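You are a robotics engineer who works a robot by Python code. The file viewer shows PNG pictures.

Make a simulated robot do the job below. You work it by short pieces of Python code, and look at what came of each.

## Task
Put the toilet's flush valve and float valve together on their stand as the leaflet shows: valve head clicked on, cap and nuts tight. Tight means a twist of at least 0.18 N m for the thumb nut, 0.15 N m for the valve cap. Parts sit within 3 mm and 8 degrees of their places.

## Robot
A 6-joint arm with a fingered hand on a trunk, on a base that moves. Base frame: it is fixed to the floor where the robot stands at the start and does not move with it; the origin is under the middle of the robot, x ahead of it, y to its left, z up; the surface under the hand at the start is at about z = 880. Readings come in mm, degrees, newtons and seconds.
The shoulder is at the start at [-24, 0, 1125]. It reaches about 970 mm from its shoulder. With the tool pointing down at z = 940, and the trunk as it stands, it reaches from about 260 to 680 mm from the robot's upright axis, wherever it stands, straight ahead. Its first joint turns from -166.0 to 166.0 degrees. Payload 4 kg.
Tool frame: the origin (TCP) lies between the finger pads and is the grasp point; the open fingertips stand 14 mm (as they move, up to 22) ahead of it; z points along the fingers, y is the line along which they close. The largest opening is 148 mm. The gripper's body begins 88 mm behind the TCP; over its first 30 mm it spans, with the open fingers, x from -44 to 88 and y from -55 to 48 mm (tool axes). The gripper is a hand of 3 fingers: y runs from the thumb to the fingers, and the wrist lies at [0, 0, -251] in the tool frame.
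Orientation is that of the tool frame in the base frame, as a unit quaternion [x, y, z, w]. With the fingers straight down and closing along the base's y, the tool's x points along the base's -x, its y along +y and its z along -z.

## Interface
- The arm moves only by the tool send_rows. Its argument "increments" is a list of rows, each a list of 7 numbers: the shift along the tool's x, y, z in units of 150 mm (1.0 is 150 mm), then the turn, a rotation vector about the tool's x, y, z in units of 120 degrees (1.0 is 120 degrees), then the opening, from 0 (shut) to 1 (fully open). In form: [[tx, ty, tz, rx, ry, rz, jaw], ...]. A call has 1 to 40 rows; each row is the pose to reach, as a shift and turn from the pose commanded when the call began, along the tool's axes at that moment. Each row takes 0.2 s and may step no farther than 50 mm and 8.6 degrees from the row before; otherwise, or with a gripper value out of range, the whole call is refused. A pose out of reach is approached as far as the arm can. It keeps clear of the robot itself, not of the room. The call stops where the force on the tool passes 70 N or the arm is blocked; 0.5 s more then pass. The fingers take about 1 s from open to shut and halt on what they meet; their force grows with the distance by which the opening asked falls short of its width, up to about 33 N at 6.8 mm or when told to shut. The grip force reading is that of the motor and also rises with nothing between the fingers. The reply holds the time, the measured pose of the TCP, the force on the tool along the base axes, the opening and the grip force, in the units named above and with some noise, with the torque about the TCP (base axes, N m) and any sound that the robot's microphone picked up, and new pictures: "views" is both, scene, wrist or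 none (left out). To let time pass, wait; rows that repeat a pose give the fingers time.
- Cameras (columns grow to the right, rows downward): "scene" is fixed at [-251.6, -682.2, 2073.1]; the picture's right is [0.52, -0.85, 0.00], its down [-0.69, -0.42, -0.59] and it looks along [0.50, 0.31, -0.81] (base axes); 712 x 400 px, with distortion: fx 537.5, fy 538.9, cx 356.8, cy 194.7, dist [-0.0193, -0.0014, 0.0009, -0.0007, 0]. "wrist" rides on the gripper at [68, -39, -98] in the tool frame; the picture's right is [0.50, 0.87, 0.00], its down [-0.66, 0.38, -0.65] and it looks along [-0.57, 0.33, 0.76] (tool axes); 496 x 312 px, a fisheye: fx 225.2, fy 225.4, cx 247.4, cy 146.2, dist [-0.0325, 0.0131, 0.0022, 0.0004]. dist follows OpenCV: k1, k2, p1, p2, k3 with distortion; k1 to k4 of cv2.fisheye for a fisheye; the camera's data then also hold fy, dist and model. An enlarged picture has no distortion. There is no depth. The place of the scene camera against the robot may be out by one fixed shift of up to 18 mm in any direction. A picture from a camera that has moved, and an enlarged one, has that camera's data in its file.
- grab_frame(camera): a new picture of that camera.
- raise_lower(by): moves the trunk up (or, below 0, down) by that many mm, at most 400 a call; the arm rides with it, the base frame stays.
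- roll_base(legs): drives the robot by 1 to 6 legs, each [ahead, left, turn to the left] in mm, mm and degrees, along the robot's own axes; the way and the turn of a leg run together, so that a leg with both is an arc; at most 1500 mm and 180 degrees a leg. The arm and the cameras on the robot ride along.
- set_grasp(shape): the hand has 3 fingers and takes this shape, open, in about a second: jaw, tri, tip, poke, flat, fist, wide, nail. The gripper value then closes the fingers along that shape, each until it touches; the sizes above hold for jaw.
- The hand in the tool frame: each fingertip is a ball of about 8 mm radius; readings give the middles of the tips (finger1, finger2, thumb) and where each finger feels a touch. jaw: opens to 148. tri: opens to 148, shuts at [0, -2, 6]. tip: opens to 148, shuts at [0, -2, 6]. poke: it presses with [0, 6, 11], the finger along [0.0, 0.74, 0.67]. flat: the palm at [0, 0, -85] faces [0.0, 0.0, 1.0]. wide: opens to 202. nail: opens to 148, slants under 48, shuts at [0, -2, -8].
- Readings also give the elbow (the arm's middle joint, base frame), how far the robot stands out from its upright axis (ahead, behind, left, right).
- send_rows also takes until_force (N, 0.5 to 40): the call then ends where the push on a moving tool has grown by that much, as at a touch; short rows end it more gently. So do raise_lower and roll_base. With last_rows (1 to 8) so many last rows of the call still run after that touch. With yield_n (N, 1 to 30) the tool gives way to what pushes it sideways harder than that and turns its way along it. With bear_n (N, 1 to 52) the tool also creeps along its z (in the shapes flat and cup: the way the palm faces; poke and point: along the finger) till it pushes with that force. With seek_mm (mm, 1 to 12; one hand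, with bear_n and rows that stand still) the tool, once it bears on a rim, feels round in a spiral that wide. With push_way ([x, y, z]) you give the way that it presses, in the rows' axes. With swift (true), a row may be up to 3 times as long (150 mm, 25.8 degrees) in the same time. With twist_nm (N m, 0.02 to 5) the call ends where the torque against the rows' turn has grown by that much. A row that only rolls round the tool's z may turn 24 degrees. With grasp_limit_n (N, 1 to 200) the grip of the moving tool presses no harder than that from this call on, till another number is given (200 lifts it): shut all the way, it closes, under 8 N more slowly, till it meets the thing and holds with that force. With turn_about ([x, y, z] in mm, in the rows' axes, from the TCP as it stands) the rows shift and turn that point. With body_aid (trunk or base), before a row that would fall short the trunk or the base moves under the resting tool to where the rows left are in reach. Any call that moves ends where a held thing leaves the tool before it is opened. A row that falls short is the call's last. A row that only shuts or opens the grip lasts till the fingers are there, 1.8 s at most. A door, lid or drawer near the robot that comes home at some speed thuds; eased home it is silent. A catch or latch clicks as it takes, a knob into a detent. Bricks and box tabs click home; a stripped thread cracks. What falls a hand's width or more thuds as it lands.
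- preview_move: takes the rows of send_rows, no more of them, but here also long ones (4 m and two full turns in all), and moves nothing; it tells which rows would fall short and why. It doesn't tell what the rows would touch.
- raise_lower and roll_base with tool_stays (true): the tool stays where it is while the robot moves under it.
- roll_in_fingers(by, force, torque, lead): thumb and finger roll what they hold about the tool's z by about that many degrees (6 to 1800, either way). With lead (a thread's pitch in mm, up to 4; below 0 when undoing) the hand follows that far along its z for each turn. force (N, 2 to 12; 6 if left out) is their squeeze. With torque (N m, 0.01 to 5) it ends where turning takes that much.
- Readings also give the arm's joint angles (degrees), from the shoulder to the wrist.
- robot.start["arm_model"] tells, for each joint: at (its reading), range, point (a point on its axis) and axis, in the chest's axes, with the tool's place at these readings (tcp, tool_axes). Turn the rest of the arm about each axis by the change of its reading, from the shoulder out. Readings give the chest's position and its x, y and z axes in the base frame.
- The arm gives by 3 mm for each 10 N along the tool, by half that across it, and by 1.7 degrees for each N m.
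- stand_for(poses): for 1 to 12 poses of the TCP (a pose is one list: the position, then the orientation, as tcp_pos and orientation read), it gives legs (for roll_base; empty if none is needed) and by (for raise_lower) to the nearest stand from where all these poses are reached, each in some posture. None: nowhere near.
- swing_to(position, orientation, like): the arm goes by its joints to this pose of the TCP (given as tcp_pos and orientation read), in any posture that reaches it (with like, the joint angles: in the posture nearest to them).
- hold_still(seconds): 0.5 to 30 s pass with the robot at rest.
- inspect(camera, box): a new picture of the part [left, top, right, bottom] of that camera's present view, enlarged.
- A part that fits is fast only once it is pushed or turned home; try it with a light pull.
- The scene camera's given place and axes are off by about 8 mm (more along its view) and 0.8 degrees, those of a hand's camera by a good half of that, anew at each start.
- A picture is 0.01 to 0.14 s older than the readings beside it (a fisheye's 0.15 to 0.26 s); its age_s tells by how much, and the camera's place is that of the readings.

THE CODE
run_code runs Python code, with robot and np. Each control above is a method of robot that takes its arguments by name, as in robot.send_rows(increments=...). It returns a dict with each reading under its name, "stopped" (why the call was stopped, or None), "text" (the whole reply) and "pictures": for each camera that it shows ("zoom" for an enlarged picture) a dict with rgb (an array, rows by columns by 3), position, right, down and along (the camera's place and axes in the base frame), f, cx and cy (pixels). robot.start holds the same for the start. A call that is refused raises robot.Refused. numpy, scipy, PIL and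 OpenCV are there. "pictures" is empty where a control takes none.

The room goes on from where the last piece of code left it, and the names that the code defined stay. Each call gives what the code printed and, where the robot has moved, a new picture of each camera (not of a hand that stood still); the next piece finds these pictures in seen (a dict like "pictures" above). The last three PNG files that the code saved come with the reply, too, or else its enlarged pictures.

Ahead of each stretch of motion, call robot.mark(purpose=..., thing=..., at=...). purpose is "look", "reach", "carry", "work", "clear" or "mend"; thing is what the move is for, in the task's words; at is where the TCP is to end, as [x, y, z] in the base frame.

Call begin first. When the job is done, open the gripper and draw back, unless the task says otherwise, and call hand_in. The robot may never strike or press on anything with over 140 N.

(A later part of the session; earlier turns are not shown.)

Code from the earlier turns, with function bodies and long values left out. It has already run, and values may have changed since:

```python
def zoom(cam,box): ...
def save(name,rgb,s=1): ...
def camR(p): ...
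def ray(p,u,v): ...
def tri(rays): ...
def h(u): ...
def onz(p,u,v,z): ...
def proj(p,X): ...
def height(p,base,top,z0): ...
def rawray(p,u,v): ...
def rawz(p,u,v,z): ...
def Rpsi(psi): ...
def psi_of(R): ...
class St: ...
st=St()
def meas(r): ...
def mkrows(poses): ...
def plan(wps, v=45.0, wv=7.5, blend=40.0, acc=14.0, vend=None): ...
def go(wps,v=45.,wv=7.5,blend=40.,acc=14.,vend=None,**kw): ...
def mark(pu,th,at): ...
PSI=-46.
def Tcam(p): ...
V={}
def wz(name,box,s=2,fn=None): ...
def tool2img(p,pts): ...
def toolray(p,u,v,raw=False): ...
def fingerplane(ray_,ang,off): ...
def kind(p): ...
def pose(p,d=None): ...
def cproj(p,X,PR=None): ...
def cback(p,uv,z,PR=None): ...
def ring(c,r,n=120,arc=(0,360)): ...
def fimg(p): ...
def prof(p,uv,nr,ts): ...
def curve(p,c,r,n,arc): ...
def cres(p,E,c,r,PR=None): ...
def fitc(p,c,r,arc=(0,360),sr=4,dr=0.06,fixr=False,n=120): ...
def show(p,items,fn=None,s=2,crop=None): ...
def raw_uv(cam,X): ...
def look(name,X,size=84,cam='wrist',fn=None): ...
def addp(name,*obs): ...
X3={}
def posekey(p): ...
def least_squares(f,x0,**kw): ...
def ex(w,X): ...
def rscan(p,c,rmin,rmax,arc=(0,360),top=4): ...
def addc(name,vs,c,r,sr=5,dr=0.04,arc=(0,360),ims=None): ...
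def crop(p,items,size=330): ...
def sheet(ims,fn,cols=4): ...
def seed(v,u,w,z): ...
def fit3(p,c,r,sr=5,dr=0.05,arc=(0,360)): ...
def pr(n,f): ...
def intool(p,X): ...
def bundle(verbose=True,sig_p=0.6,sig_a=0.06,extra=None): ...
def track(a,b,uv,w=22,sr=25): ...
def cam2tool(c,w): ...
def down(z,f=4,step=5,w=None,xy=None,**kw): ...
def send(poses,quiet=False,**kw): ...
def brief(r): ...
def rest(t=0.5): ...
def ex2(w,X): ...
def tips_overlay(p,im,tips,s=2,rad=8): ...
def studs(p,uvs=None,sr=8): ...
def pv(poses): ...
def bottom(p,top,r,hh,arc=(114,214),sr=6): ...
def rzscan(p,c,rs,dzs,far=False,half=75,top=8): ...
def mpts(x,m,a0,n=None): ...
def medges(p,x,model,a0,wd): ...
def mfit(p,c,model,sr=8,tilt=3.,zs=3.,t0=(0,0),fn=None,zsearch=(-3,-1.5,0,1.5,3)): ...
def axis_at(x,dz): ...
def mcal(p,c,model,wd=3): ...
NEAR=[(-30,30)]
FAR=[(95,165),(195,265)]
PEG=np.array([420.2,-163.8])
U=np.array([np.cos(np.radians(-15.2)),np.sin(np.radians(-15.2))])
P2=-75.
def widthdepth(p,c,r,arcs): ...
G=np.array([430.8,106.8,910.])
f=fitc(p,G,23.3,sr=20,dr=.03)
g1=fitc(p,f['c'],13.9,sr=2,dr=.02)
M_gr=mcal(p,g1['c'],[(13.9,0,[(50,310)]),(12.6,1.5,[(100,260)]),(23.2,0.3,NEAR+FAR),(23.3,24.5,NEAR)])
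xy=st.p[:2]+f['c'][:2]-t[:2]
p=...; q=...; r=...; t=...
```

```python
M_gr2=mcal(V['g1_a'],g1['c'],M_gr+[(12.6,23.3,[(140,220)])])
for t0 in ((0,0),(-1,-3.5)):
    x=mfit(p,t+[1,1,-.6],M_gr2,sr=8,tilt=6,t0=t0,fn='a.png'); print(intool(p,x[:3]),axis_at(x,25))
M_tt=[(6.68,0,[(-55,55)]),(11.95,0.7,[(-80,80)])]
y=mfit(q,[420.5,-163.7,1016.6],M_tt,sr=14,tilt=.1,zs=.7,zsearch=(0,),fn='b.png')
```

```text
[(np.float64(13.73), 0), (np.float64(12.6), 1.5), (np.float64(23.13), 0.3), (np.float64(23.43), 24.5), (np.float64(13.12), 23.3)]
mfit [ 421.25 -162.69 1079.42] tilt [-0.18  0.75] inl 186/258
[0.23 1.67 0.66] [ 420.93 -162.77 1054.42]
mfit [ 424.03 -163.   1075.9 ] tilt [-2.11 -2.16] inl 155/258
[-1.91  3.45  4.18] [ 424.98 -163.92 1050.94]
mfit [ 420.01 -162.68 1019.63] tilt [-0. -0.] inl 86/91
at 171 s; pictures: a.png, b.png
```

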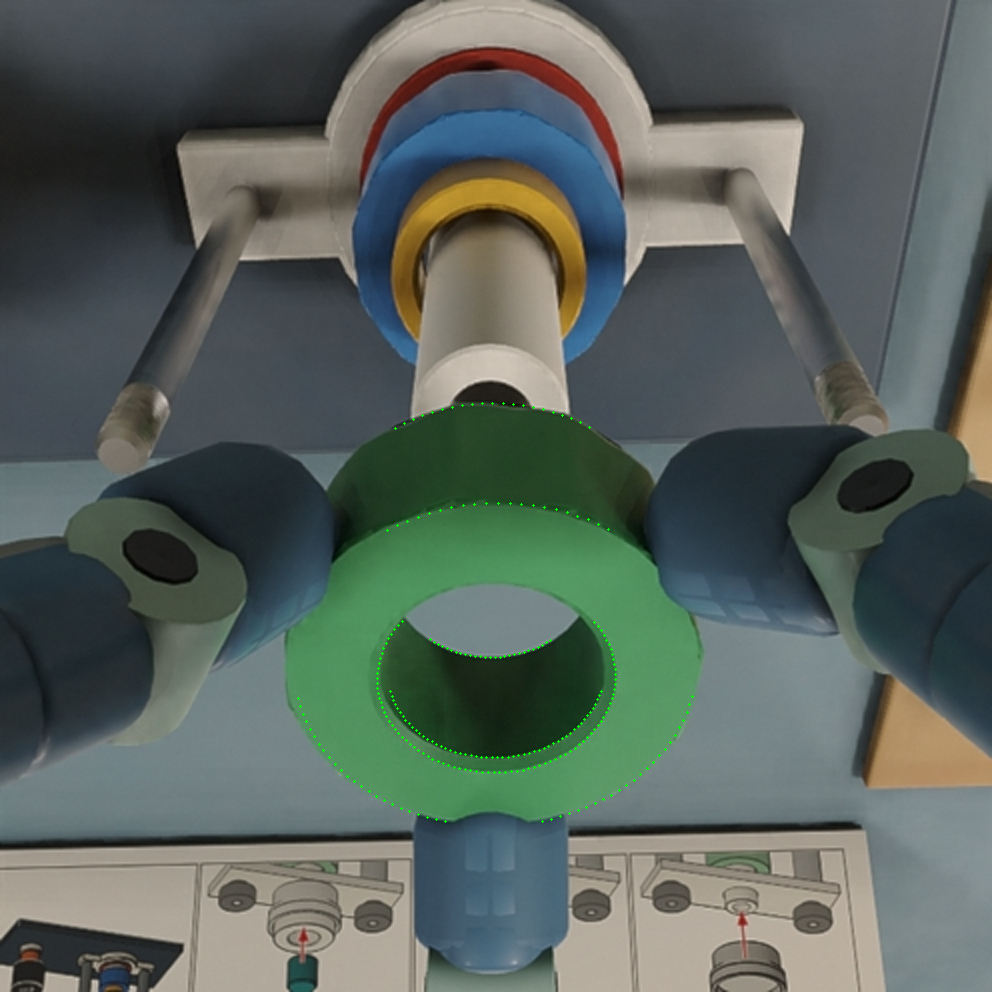

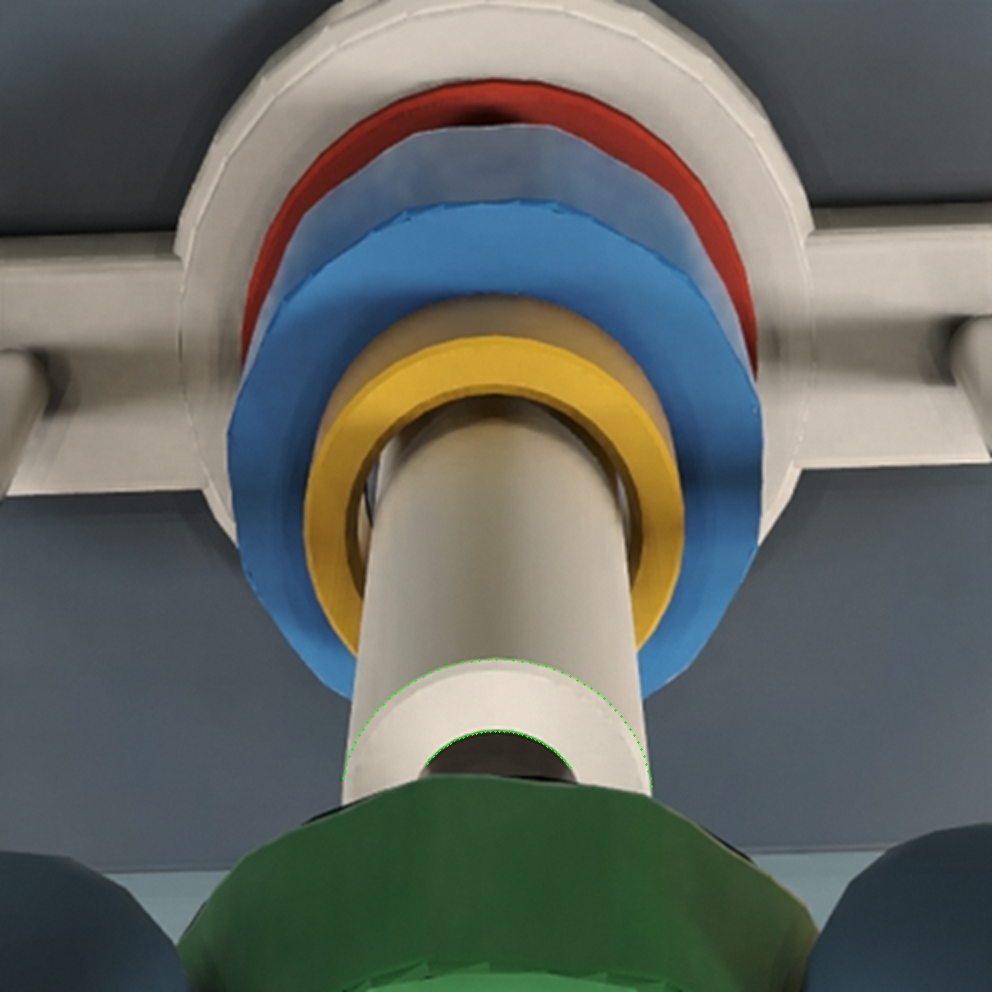

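```python
xy=st.p[:2]+[-0.3,-0.2]
r=go([([*xy,1049],PSI,0)],v=20,acc=10,quiet=True)
r=down(982,f=5,step=5); print(st.p)
p=wz('g3_a',[165,30,330,195],fn='a.png')
```

```text
time: 173.3 | tcp_pos: [418.9, -164.3, 1041.9] | ft_force: [0.3, 0.1, 1.0] | wrist_torque: [-0.01, 0.05, 0.01] | width: 44.0 | gripper_force: 12.2 | fingertips: [[24.9, 14.9, 5.6], [-26.1, 16.4, 5.2], [0.1, -25.9, 5.4]] | touch: [[18.8, 12.8, 5.3], [-21.1, 14.3, 5.1], [1.1, -20.0, 4.3]] | stopped in row 3: the force on the tool changed by as much as was asked; the commanded pose now lies on the row's line, as far along as the tool got
[ 419.9 -164.  1041.9]
at 173 s; pictures: scene, wrist, a.png
```

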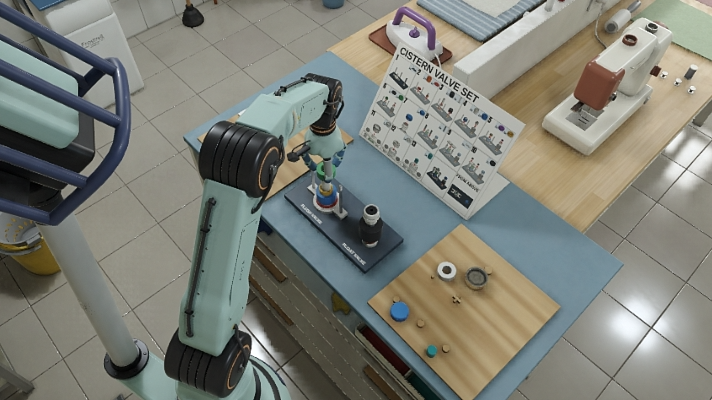

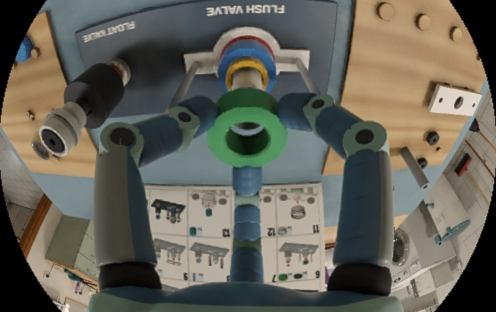

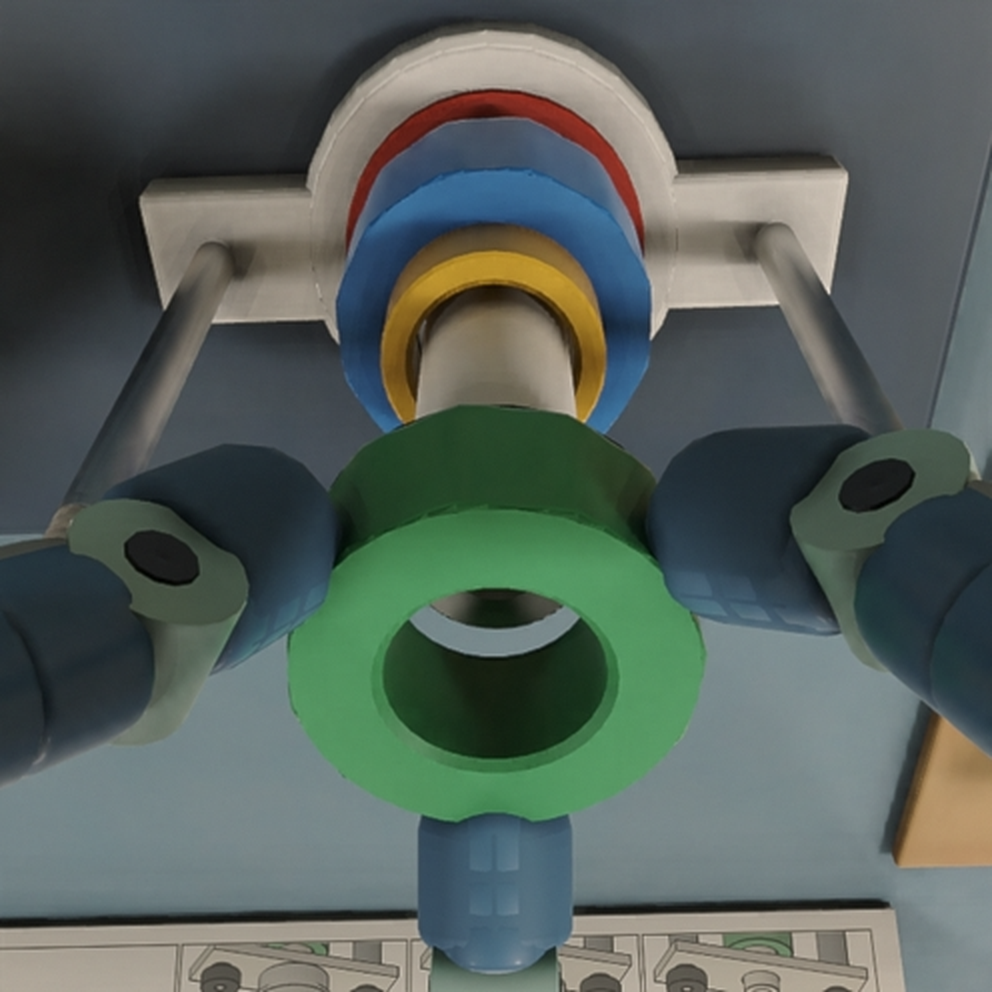

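```python
xy=st.p[:2]-1.5*U
r=send([(np.r_[xy,z_],st.R,0) for z_ in [1041.5,1039]+list(np.linspace(1035,982,12))],until_force=6); print(st.p)
p=wz('g4_a',[165,30,330,195],fn='a.png')
```

```text
time: 176.6 | tcp_pos: [417.5, -163.3, 990.9] | ft_force: [0.5, -0.9, 2.5] | wrist_torque: [-0.03, 0.02, 0.0] | width: 43.7 | gripper_force: 12.2 | fingertips: [[24.4, 15.1, 5.2], [-26.7, 14.6, 4.6], [0.1, -25.9, 5.4]] | touch: [[19.0, 13.9, 4.9], [-21.0, 13.1, 5.1], [0.1, -20.8, 4.8]] | stopped in row 14: the force on the tool changed by as much as was asked; the commanded pose now lies on the row's line, as far along as the tool got
[ 418.45 -163.61  990.9 ]
at 177 s; pictures: scene, wrist, a.png
```

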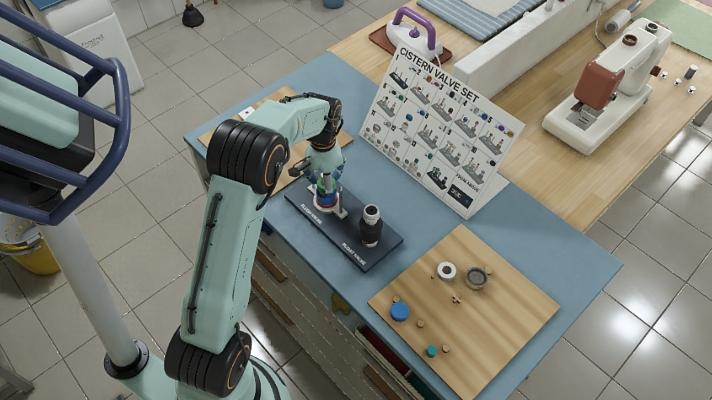

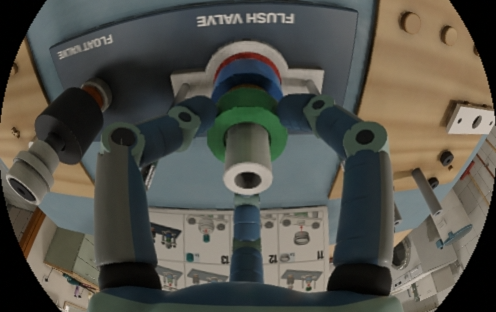

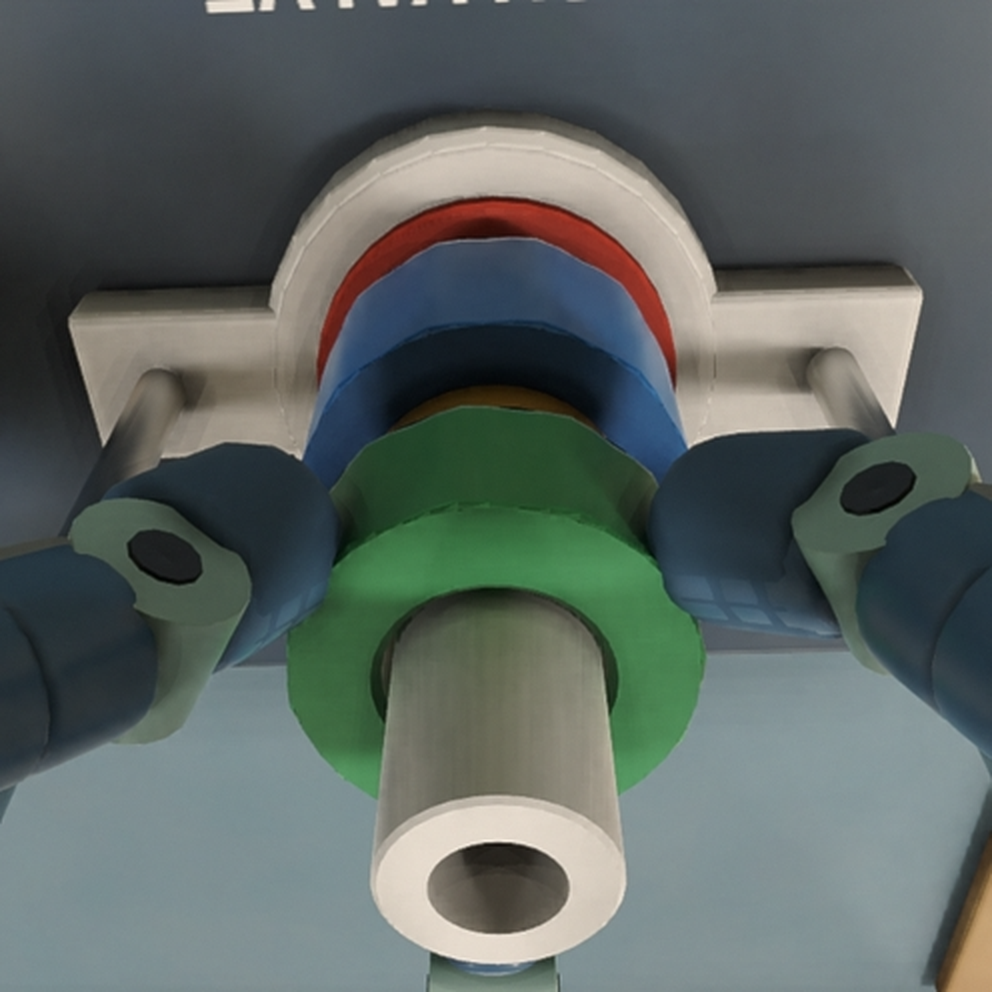

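```python
C=X3['cap'].copy()
z=look('S_cap',C,60,cam='scene'); f=fitc(z,C,21.7,sr=6,dr=.04); pr('cap',f); show(z,[f],'a.png'); print(rscan(z,f['c'],16,25))
for v_,u_,w_ in (('S_r1',385,503),('S_r3',318,283),('S_r3',629,588),('S_r3',461,608)):
    c=seed(v_,u_,w_,893 if u_!=461 else 906); print(c,np.linalg.norm(c[:2]-C[:2]),np.degrees(np.arctan2(*(c-C)[1::-1])))
print(st.last['joint angles'])
```

```text
cap [ 249.01 -481.19  905.47] r 21.53 n 113 rms 0.31
[(17.6, 0.6), (19.55, 5.8), (21.55, 22.8), (23.35, 7.3)]
[ 274.77 -458.86  893.  ] 33.62964005097707 40.08033992600721
[ 252.01 -535.75  893.  ] 55.31162874224557 -86.91640195719309
[ 229.8  -612.36  893.  ] 133.2431126167076 -98.29805100681018
[ 204.74 -588.65  906.  ] 116.8518793442263 -112.27645800997247
[-11.9, 25.0, 0.0, 95.0, -2.1, 52.4, -30.7]
at 177 s; pictures: a.png
```

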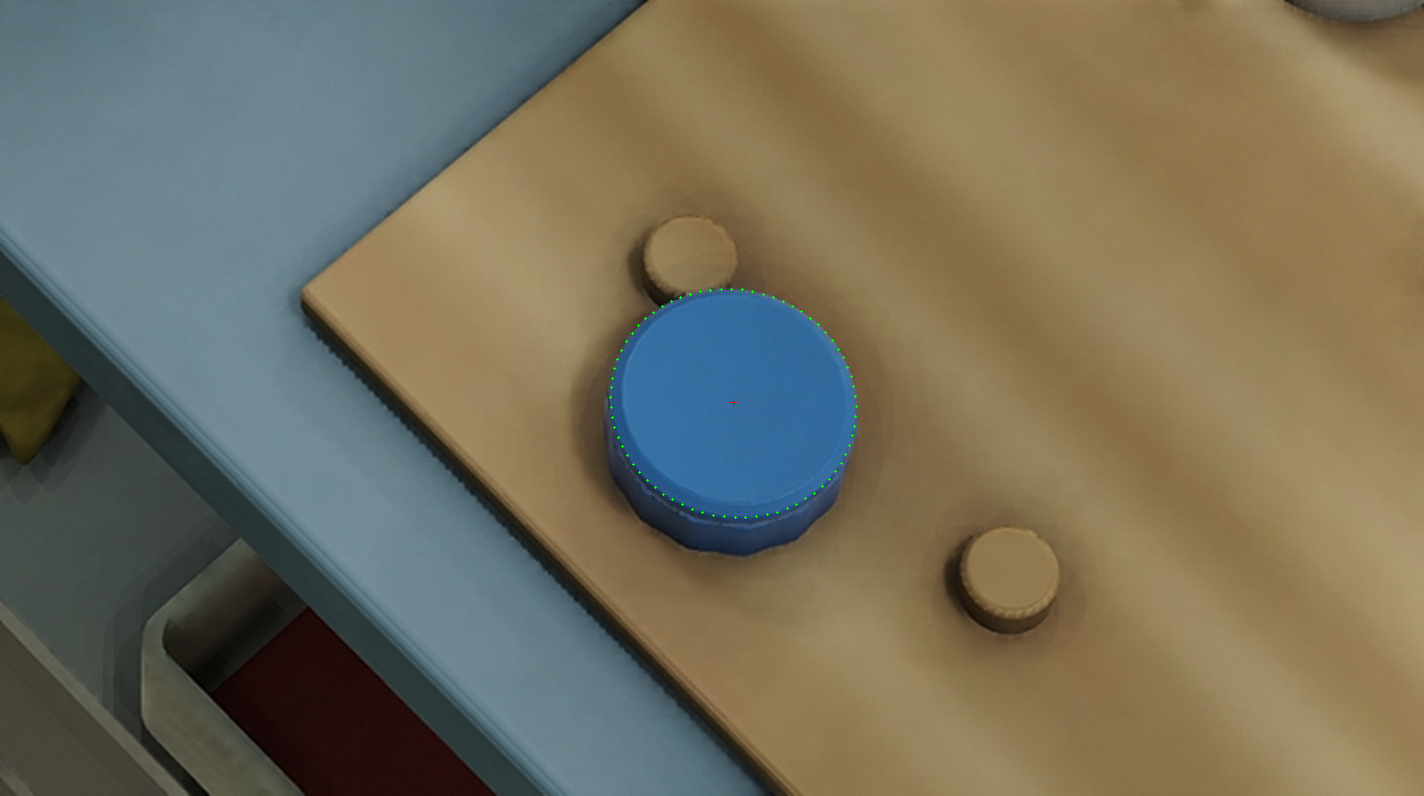

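```python
a=robot.grab_frame(camera='scene'); b=robot.grab_frame(camera='wrist')
save('s.png',a['pictures']['scene']['rgb'],2); save('w.png',b['pictures']['wrist']['rgb'],2)
print(st.last['text'] if st.last else None)
import os; print(os.getcwd(), [f for f in os.listdir('.') if 'leaf' in f.lower() or 'lf' in f.lower()])
```

```text
time: 176.6
tcp_pos: [417.5, -163.3, 990.9]
orientation: [0.394, 0.919, 0.001, 0.002]
ft_force: [0.5, -0.9, 2.5]
wrist_torque: [-0.03, 0.02, 0.0]
width: 43.7
gripper_force: 12.2
shape: tip
fingertips: [[24.4, 15.1, 5.2], [-26.7, 14.6, 4.6], [0.1, -25.9, 5.4]]
touch: [[19.0, 13.9, 4.9], [-21.0, 13.1, 5.1], [0.1, -20.8, 4.8]]
joint angles: [-11.9, 25.0, 0.0, 95.0, -2.1, 52.4, -30.7]
elbow: [127.8, -227.3, 1423.6]
joints allow a turn about the tool's z of: [200.0, -140.0]
trunk travel left (down, up): [-275.0, 42.0]
robot x, y, heading: [-80.1, -270.5, -0.0]
stands out: [566.0, 278.0, 354.0, 260.0]
chest position: [-133.8, -269.6, 1130.1]
chest axes: [[0.9912, 0.0, -0.1321], [0.0, 1.0, 0.0], [0.1321, 0.0, 0.9912]]
stopped in row 14: the force on the tool changed by as much as was asked; the commanded pose now lies on the row's line, as far along as the tool got
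/workdir/runs/start0 []
at 177 s; pictures: s.png, w.png
```

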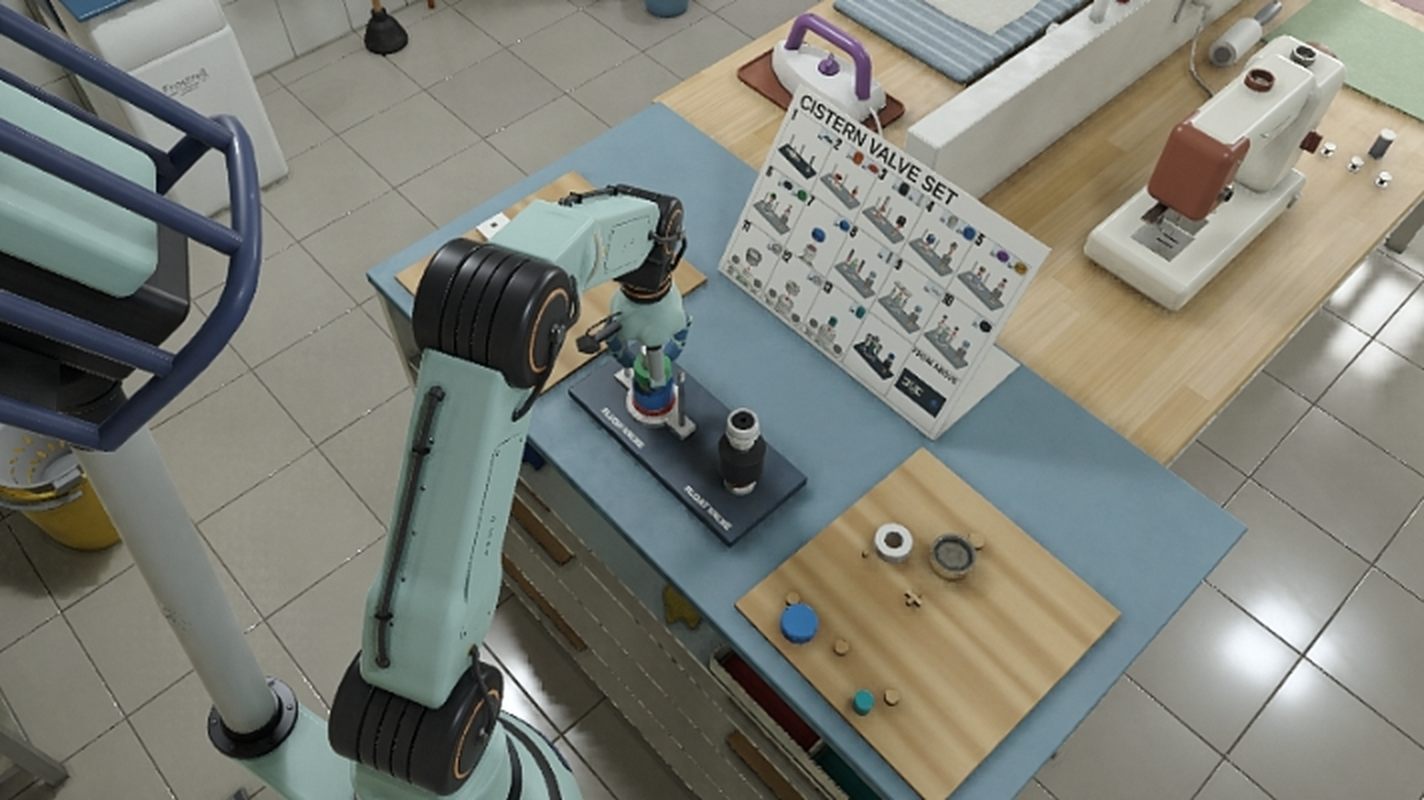

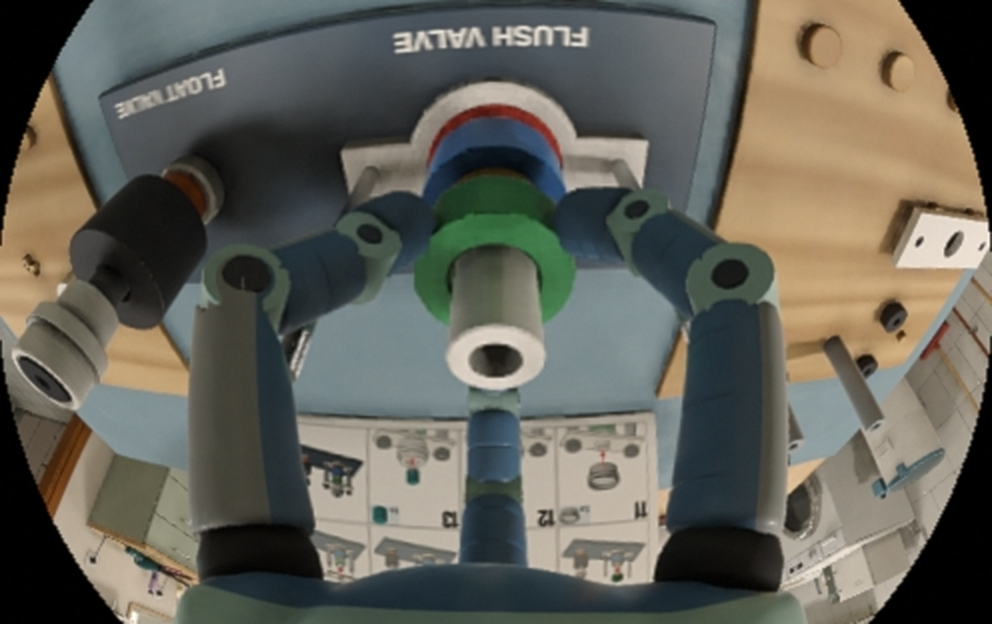

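```python
z=zoom('scene',[355,70,485,143]); save('l1.png',z['rgb'],2)
z=zoom('scene',[355,110,475,178]); save('l2.png',z['rgb'],2)
z=zoom('scene',[405,140,535,213]); save('l3.png',z['rgb'],2)
```

```text
at 177 s; pictures: l1.png, l2.png, l3.png
```

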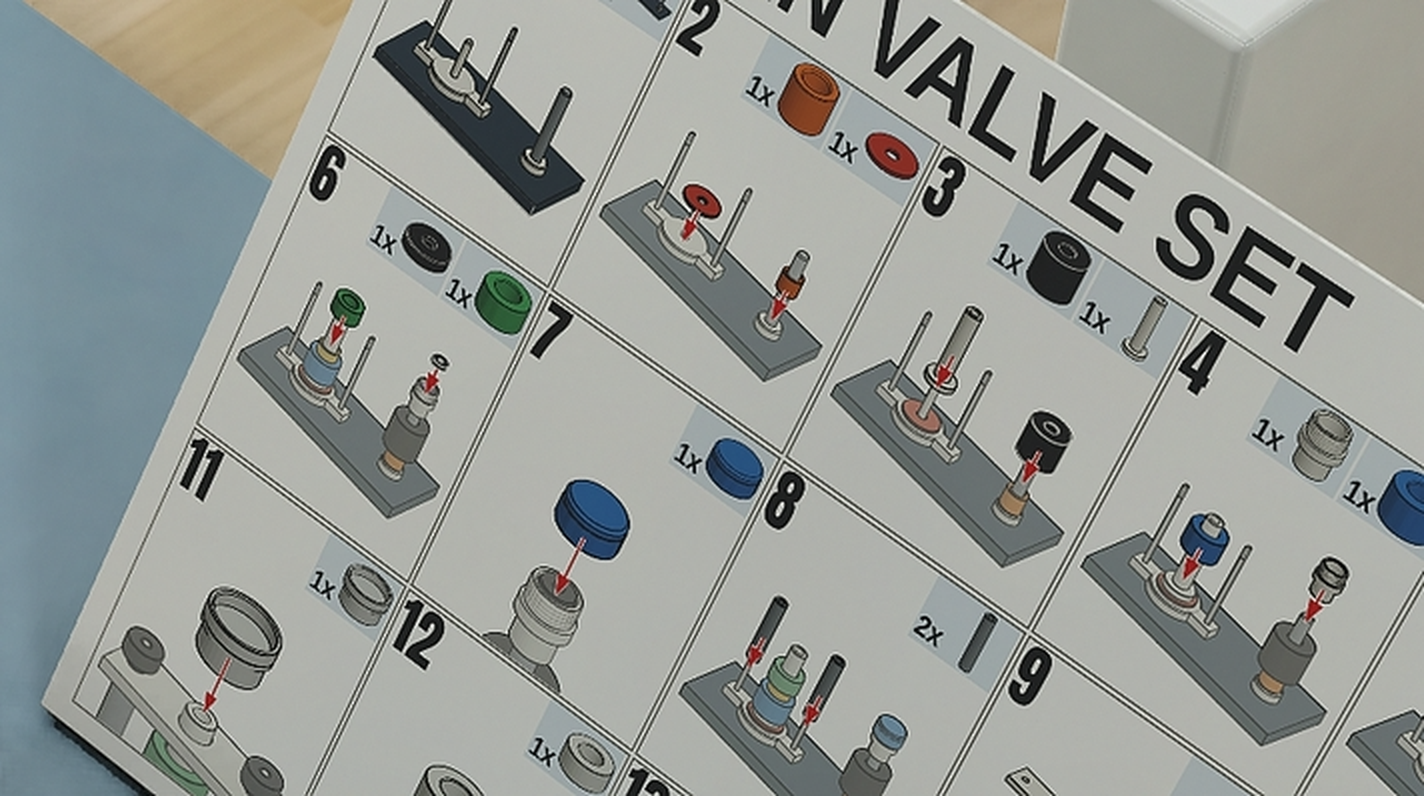

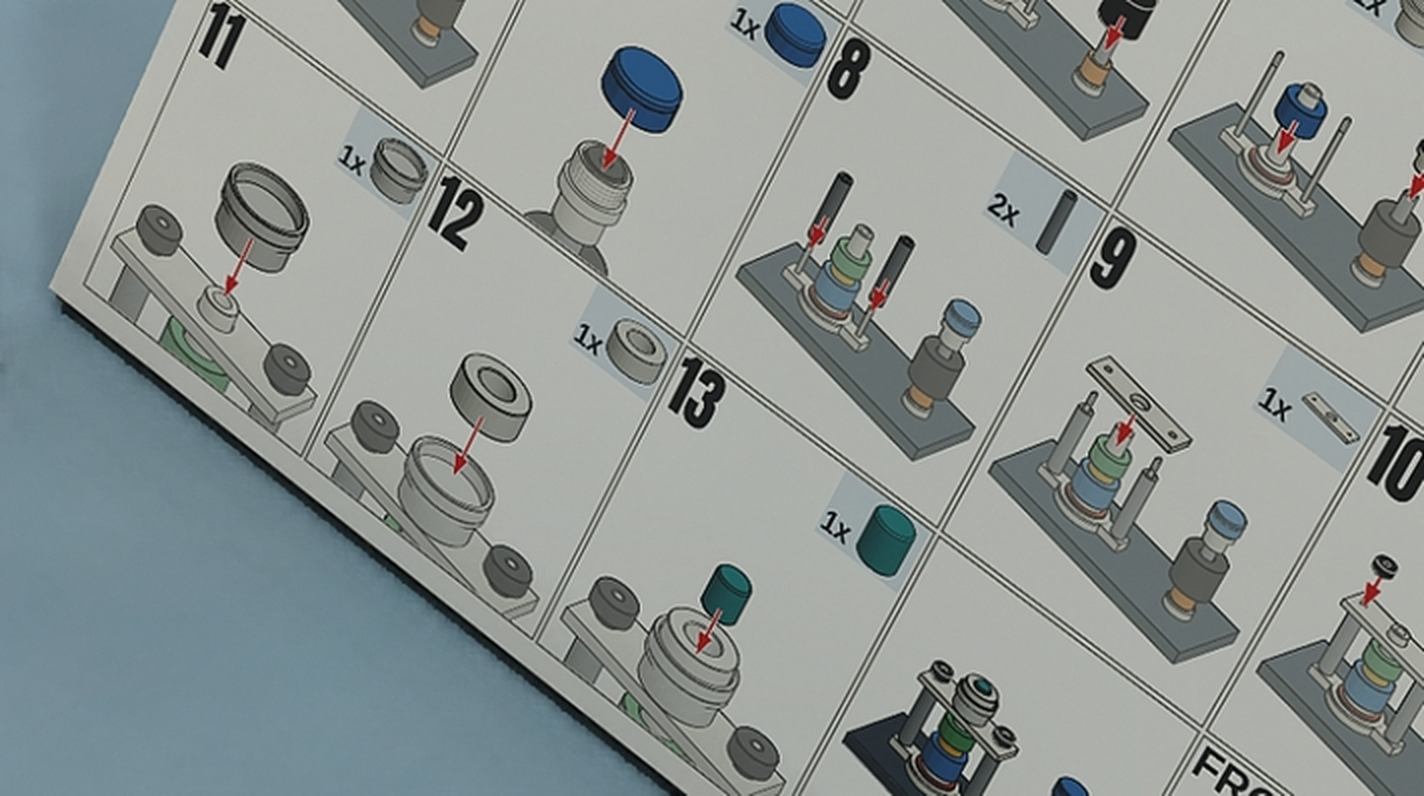

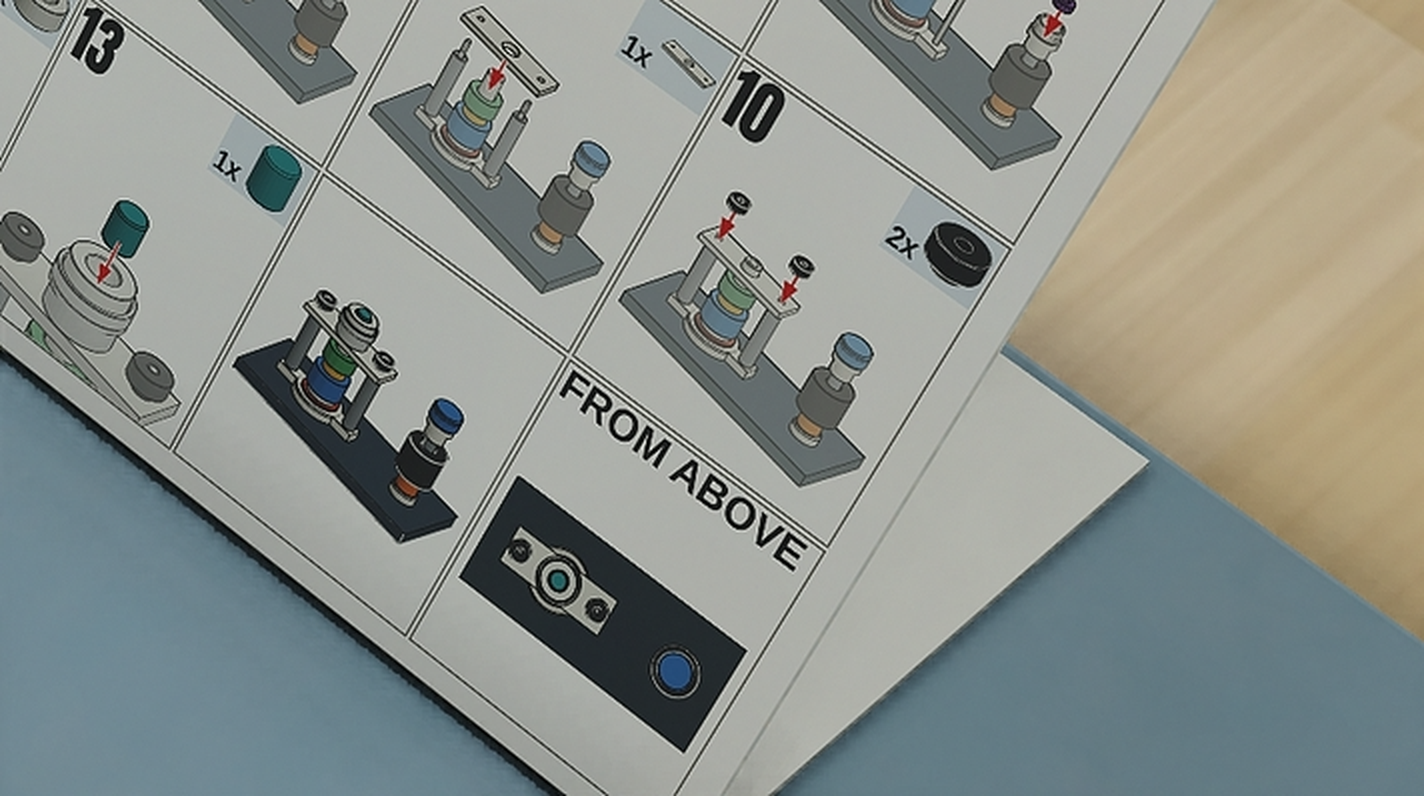

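```python
mark('clear','green float',[418.45,-163.6,1075])
send([(st.p,st.R,58)],quiet=True)
mark('reach','valve cap',[C[0],C[1],906.5])
P=plan([([418.45,-163.6,1078],PSI,60),([300,-392,1078],PSI,62),([C[0],C[1],985],PSI,62),([C[0],C[1],945],PSI,62)],blend=[22,50,25])
print(len(P)); r=send(P); r=rest()
p=look('cap1',C,size=110,fn='a.png'); print(Tcam(p)[0])
f=fitc(p,C,21,sr=8,dr=0.08); pr('cap',f); show(p,[f],'a.png')
```

```text
14
time: 181.0 | tcp_pos: [247.7, -479.2, 943.5] | ft_force: [-0.1, -0.3, 0.8] | wrist_torque: [0.02, 0.02, -0.02] | width: 59.8 | gripper_force: 0.1 | fingertips: [[34.0, 18.9, 6.2], [-33.6, 18.7, 5.4], [-0.4, -37.8, 6.1]]
time: 181.5 | tcp_pos: [247.7, -479.1, 943.9] | ft_force: [0.1, -0.4, -0.8] | mean force: [0.08, -0.09, -0.06] | wrist_torque: [0.01, 0.01, -0.01] | width: 59.8 | gripper_force: 0.1 | fingertips: [[34.0, 18.9, 6.2], [-33.6, 18.7, 5.4], [-0.4, -37.8, 6.1]]
[ 249.66 -480.    942.23]
cap [ 249.91 -480.23  905.47] r 21.10 n 97 rms 0.39
at 182 s; pictures: scene, wrist, a.png
```

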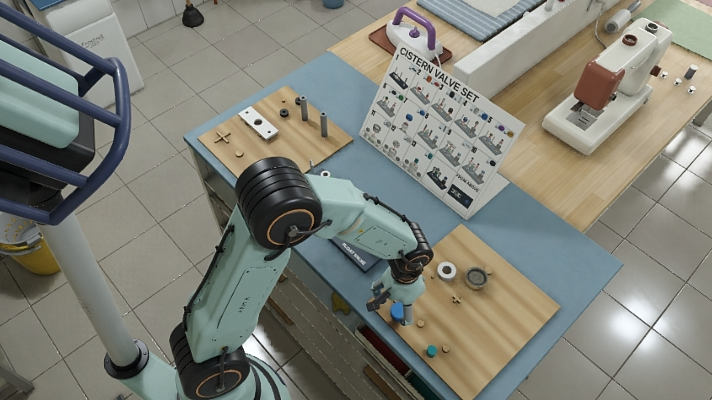

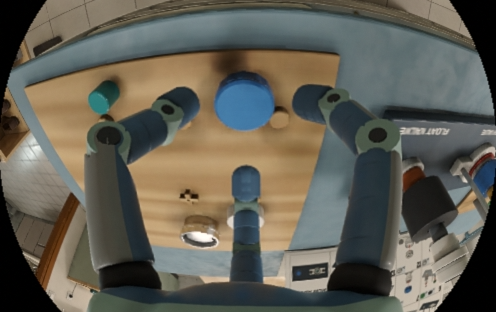

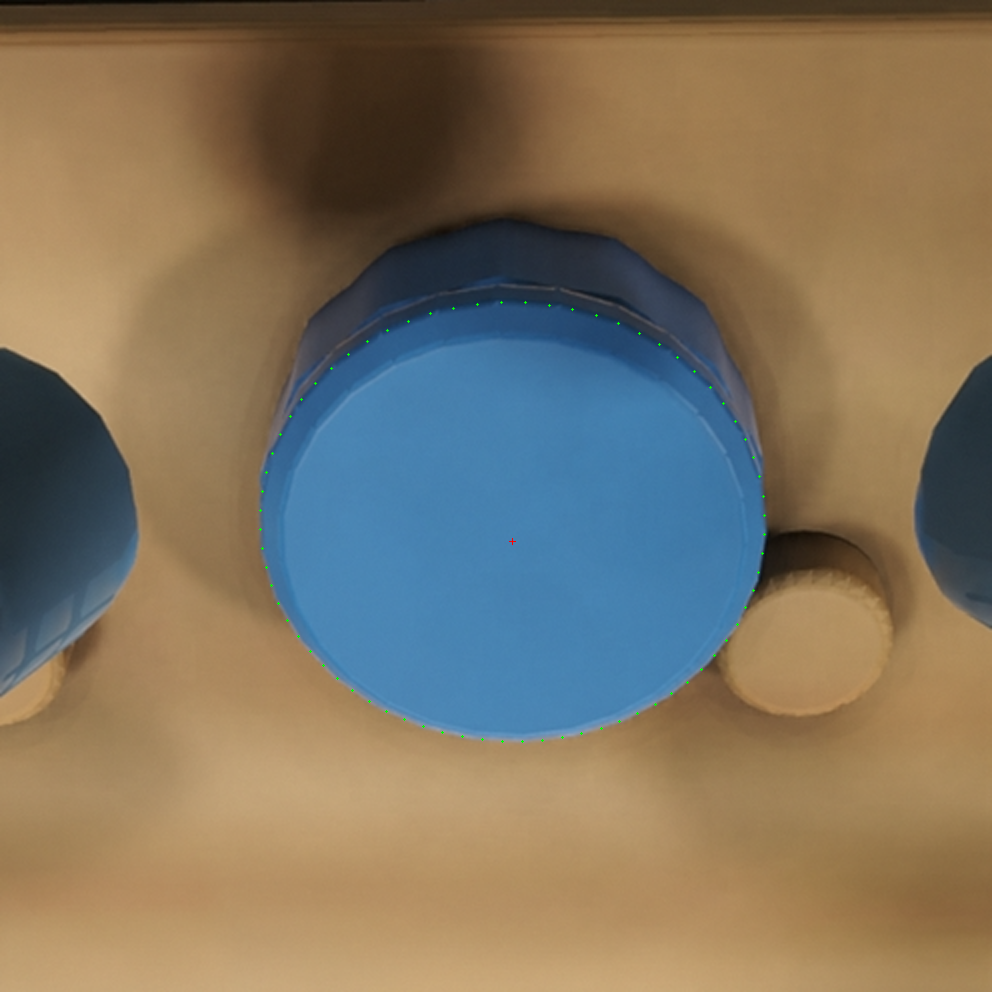

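```python
r=go([([C[0]+0.3,C[1]-0.2,907],PSI,56)],v=16,acc=8)
r=send([(st.p,st.R,0)],grasp_limit_n=20)
r=rest()
p=wz('caph',[168,40,328,200],fn='a.png'); print(Tcam(p)[0])
```

```text
time: 182.7 | tcp_pos: [248.4, -478.9, 907.3] | ft_force: [0.2, 0.3, 0.0] | wrist_torque: [0.01, -0.01, -0.02] | width: 54.2 | gripper_force: 0.1 | fingertips: [[29.4, 17.6, 6.2], [-31.1, 16.8, 6.2], [0.0, -35.5, 6.2]]
time: 184.0 | tcp_pos: [248.5, -479.0, 907.5] | ft_force: [-0.7, 0.2, 0.0] | mean force: [-0.17, 0.01, 0.23] | wrist_torque: [0.0, 0.0, -0.02] | width: 39.9 | gripper_force: 20.2 | fingertips: [[23.4, 14.6, 5.7], [-23.8, 14.4, 6.0], [0.3, -25.2, 4.6]] | touch: [[19.0, 11.3, 4.4], [-20.8, 10.7, 4.8], [0.2, -19.3, 5.8]]
time: 184.5 | tcp_pos: [248.5, -479.0, 907.5] | ft_force: [-0.5, 0.3, 0.1] | mean force: [0.16, -0.09, -0.54] | wrist_torque: [0.0, 0.02, 0.01] | width: 39.8 | gripper_force: 19.8 | fingertips: [[23.4, 14.6, 5.7], [-23.8, 14.4, 6.0], [0.3, -25.2, 4.6]] | touch: [[18.4, 11.4, 3.5], [-18.8, 10.8, 4.9], [-0.1, -20.5, 4.8]]
[ 249.55 -482.31  904.98]
at 185 s; pictures: scene, wrist, a.png
```

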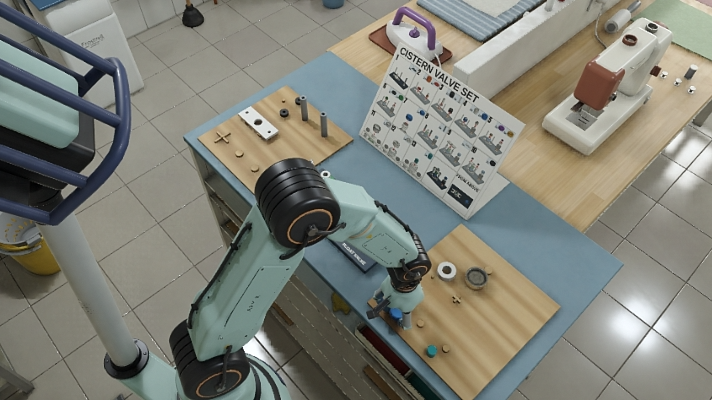

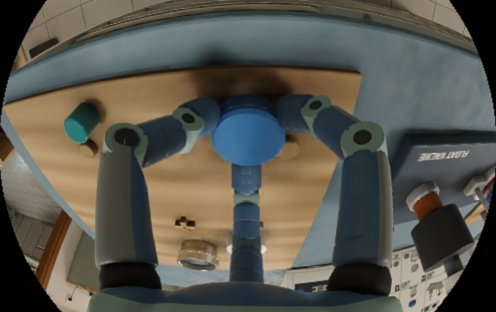

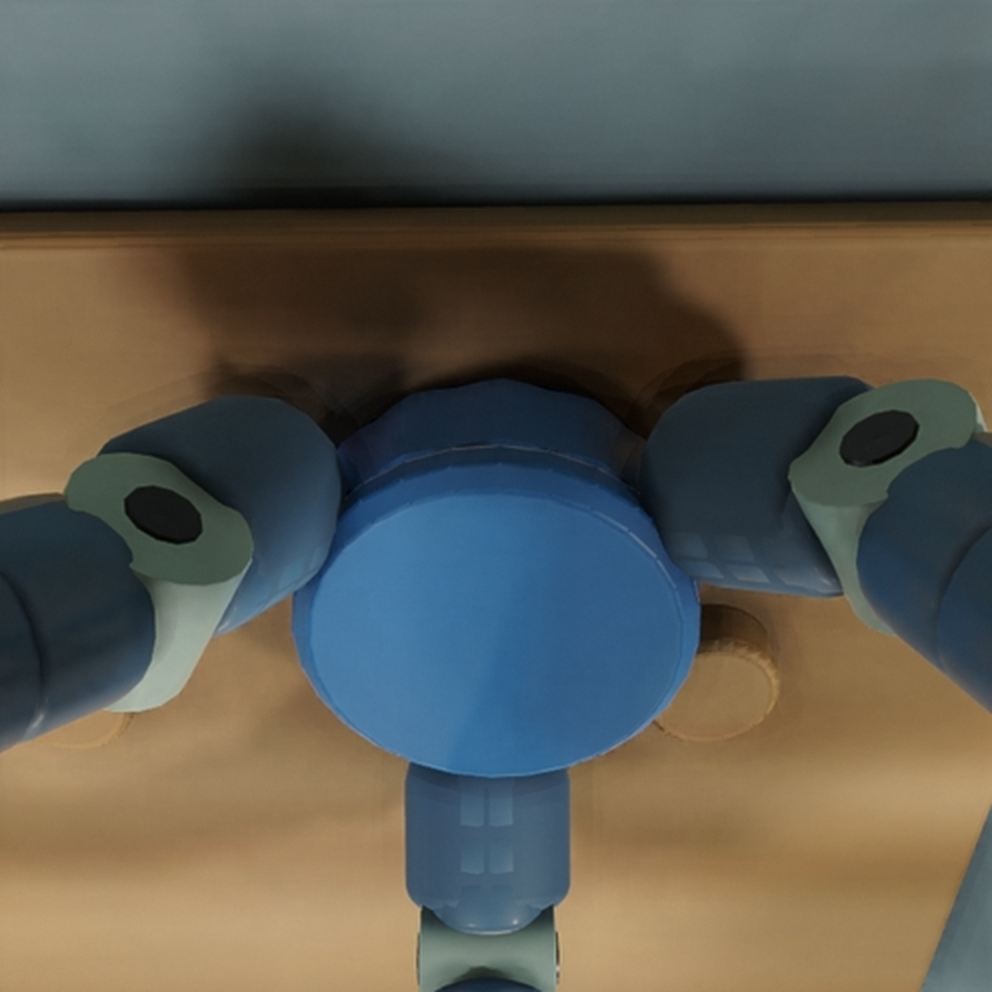

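```python
for n in ['M_head','M_h2','M_h3','M_h4','M_h5','M_h6','M_tt','NEAR','FAR']:
    print(n, globals().get(n))
p=V['caph']; f=fitc(p,[249.6,-482,905.5],21.1,sr=10,dr=0.05); pr('cap',f); print(intool(p,f['c']))
print(rzscan(p,f['c'],np.arange(17,24,0.1),np.arange(-3,24,0.5),half=40,top=10))
print(rzscan(p,f['c'],np.arange(17,24,0.1),np.arange(-3,5,0.5),far=True,half=80,top=5))
show(p,[f],'a.png')
P=plan([([st.p[0],st.p[1],945],PSI+3,0),([300,-420,1088],20,0),([379.5,-322.3,1088],68,0)],blend=[20,60]); print(len(P)); pv(P)
```

```text
M_head [(np.float64(17.53316121094577), 0, [(-30, 30), (95, 165), (195, 265)]), (np.float64(13.560900953043031), 0.8, [(90, 270)]), (np.float64(14.681918887452417), -0.7, [(0, 357)]), (np.float64(20.030537701742386), 13.2, [(-30, 30)]), (np.float64(20.20261022604235), 20.8, [(-30, 30)])]
M_h2 [(17.53, 0, [(-100, 100)]), (14.68, -0.7, [(-100, 100)]), (20.03, 13.2, [(-60, 60)]), (20.2, 20.8, [(-50, 50)])]
M_h3 [(17.53, 0, [(-100, 100)]), (14.68, -0.7, [(-100, 100)]), (20.03, 13.2, [(-60, 60)])]
M_h4 [(17.53, 0, [(-60, 60)]), (14.68, -0.7, [(-60, 60)]), (20.03, 13.2, [(-60, 60)])]
M_h5 [(17.53, 0, [(-35, 35)]), (14.68, -0.7, [(-30, 30)]), (20.03, 13.2, [(-45, 45)]), (20.2, 20.8, [(-45, 45)])]
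M_h6 [(17.53, 0, [(-45, 45)]), (14.68, -0.7, [(-35, 35)]), (20.03, 13.2, [(-60, 60)]), (20.2, 20.8, [(-50, 50)])]
M_tt [(6.68, 0, [(-55, 55)]), (11.95, 0.7, [(-80, 80)])]
NEAR [(-30, 30)]
FAR [(95, 165), (195, 265)]
cap [ 249.39 -479.7   905.5 ] r 21.05 n 85 rms 0.35
[ 2.    1.69 -0.53]
[(-3.0, 22.7, 11.8), (-2.5, 22.3, 12.0), (-2.0, 22.0, 12.0), (-1.0, 21.5, 11.8), (-0.5, 21.2, 11.8), (0.0, 20.9, 11.7), (0.5, 20.6, 11.6), (17.0, 20.6, 12.0), (18.0, 20.1, 11.9), (19.5, 19.4, 11.8)]
[(-0.5, 20.6, 12.0), (-0.5, 20.7, 12.0), (-0.5, 20.8, 12.0), (0.0, 20.8, 12.0), (0.0, 20.9, 12.0)]
18
every row is in reach
fingertips at the last pose, as now bent (base frame): [[357.0, -338.0, 1083.0], [375.0, -295.0, 1083.0], [402.0, -332.0, 1083.0]]
at 185 s; pictures: scene, wrist, a.png
```

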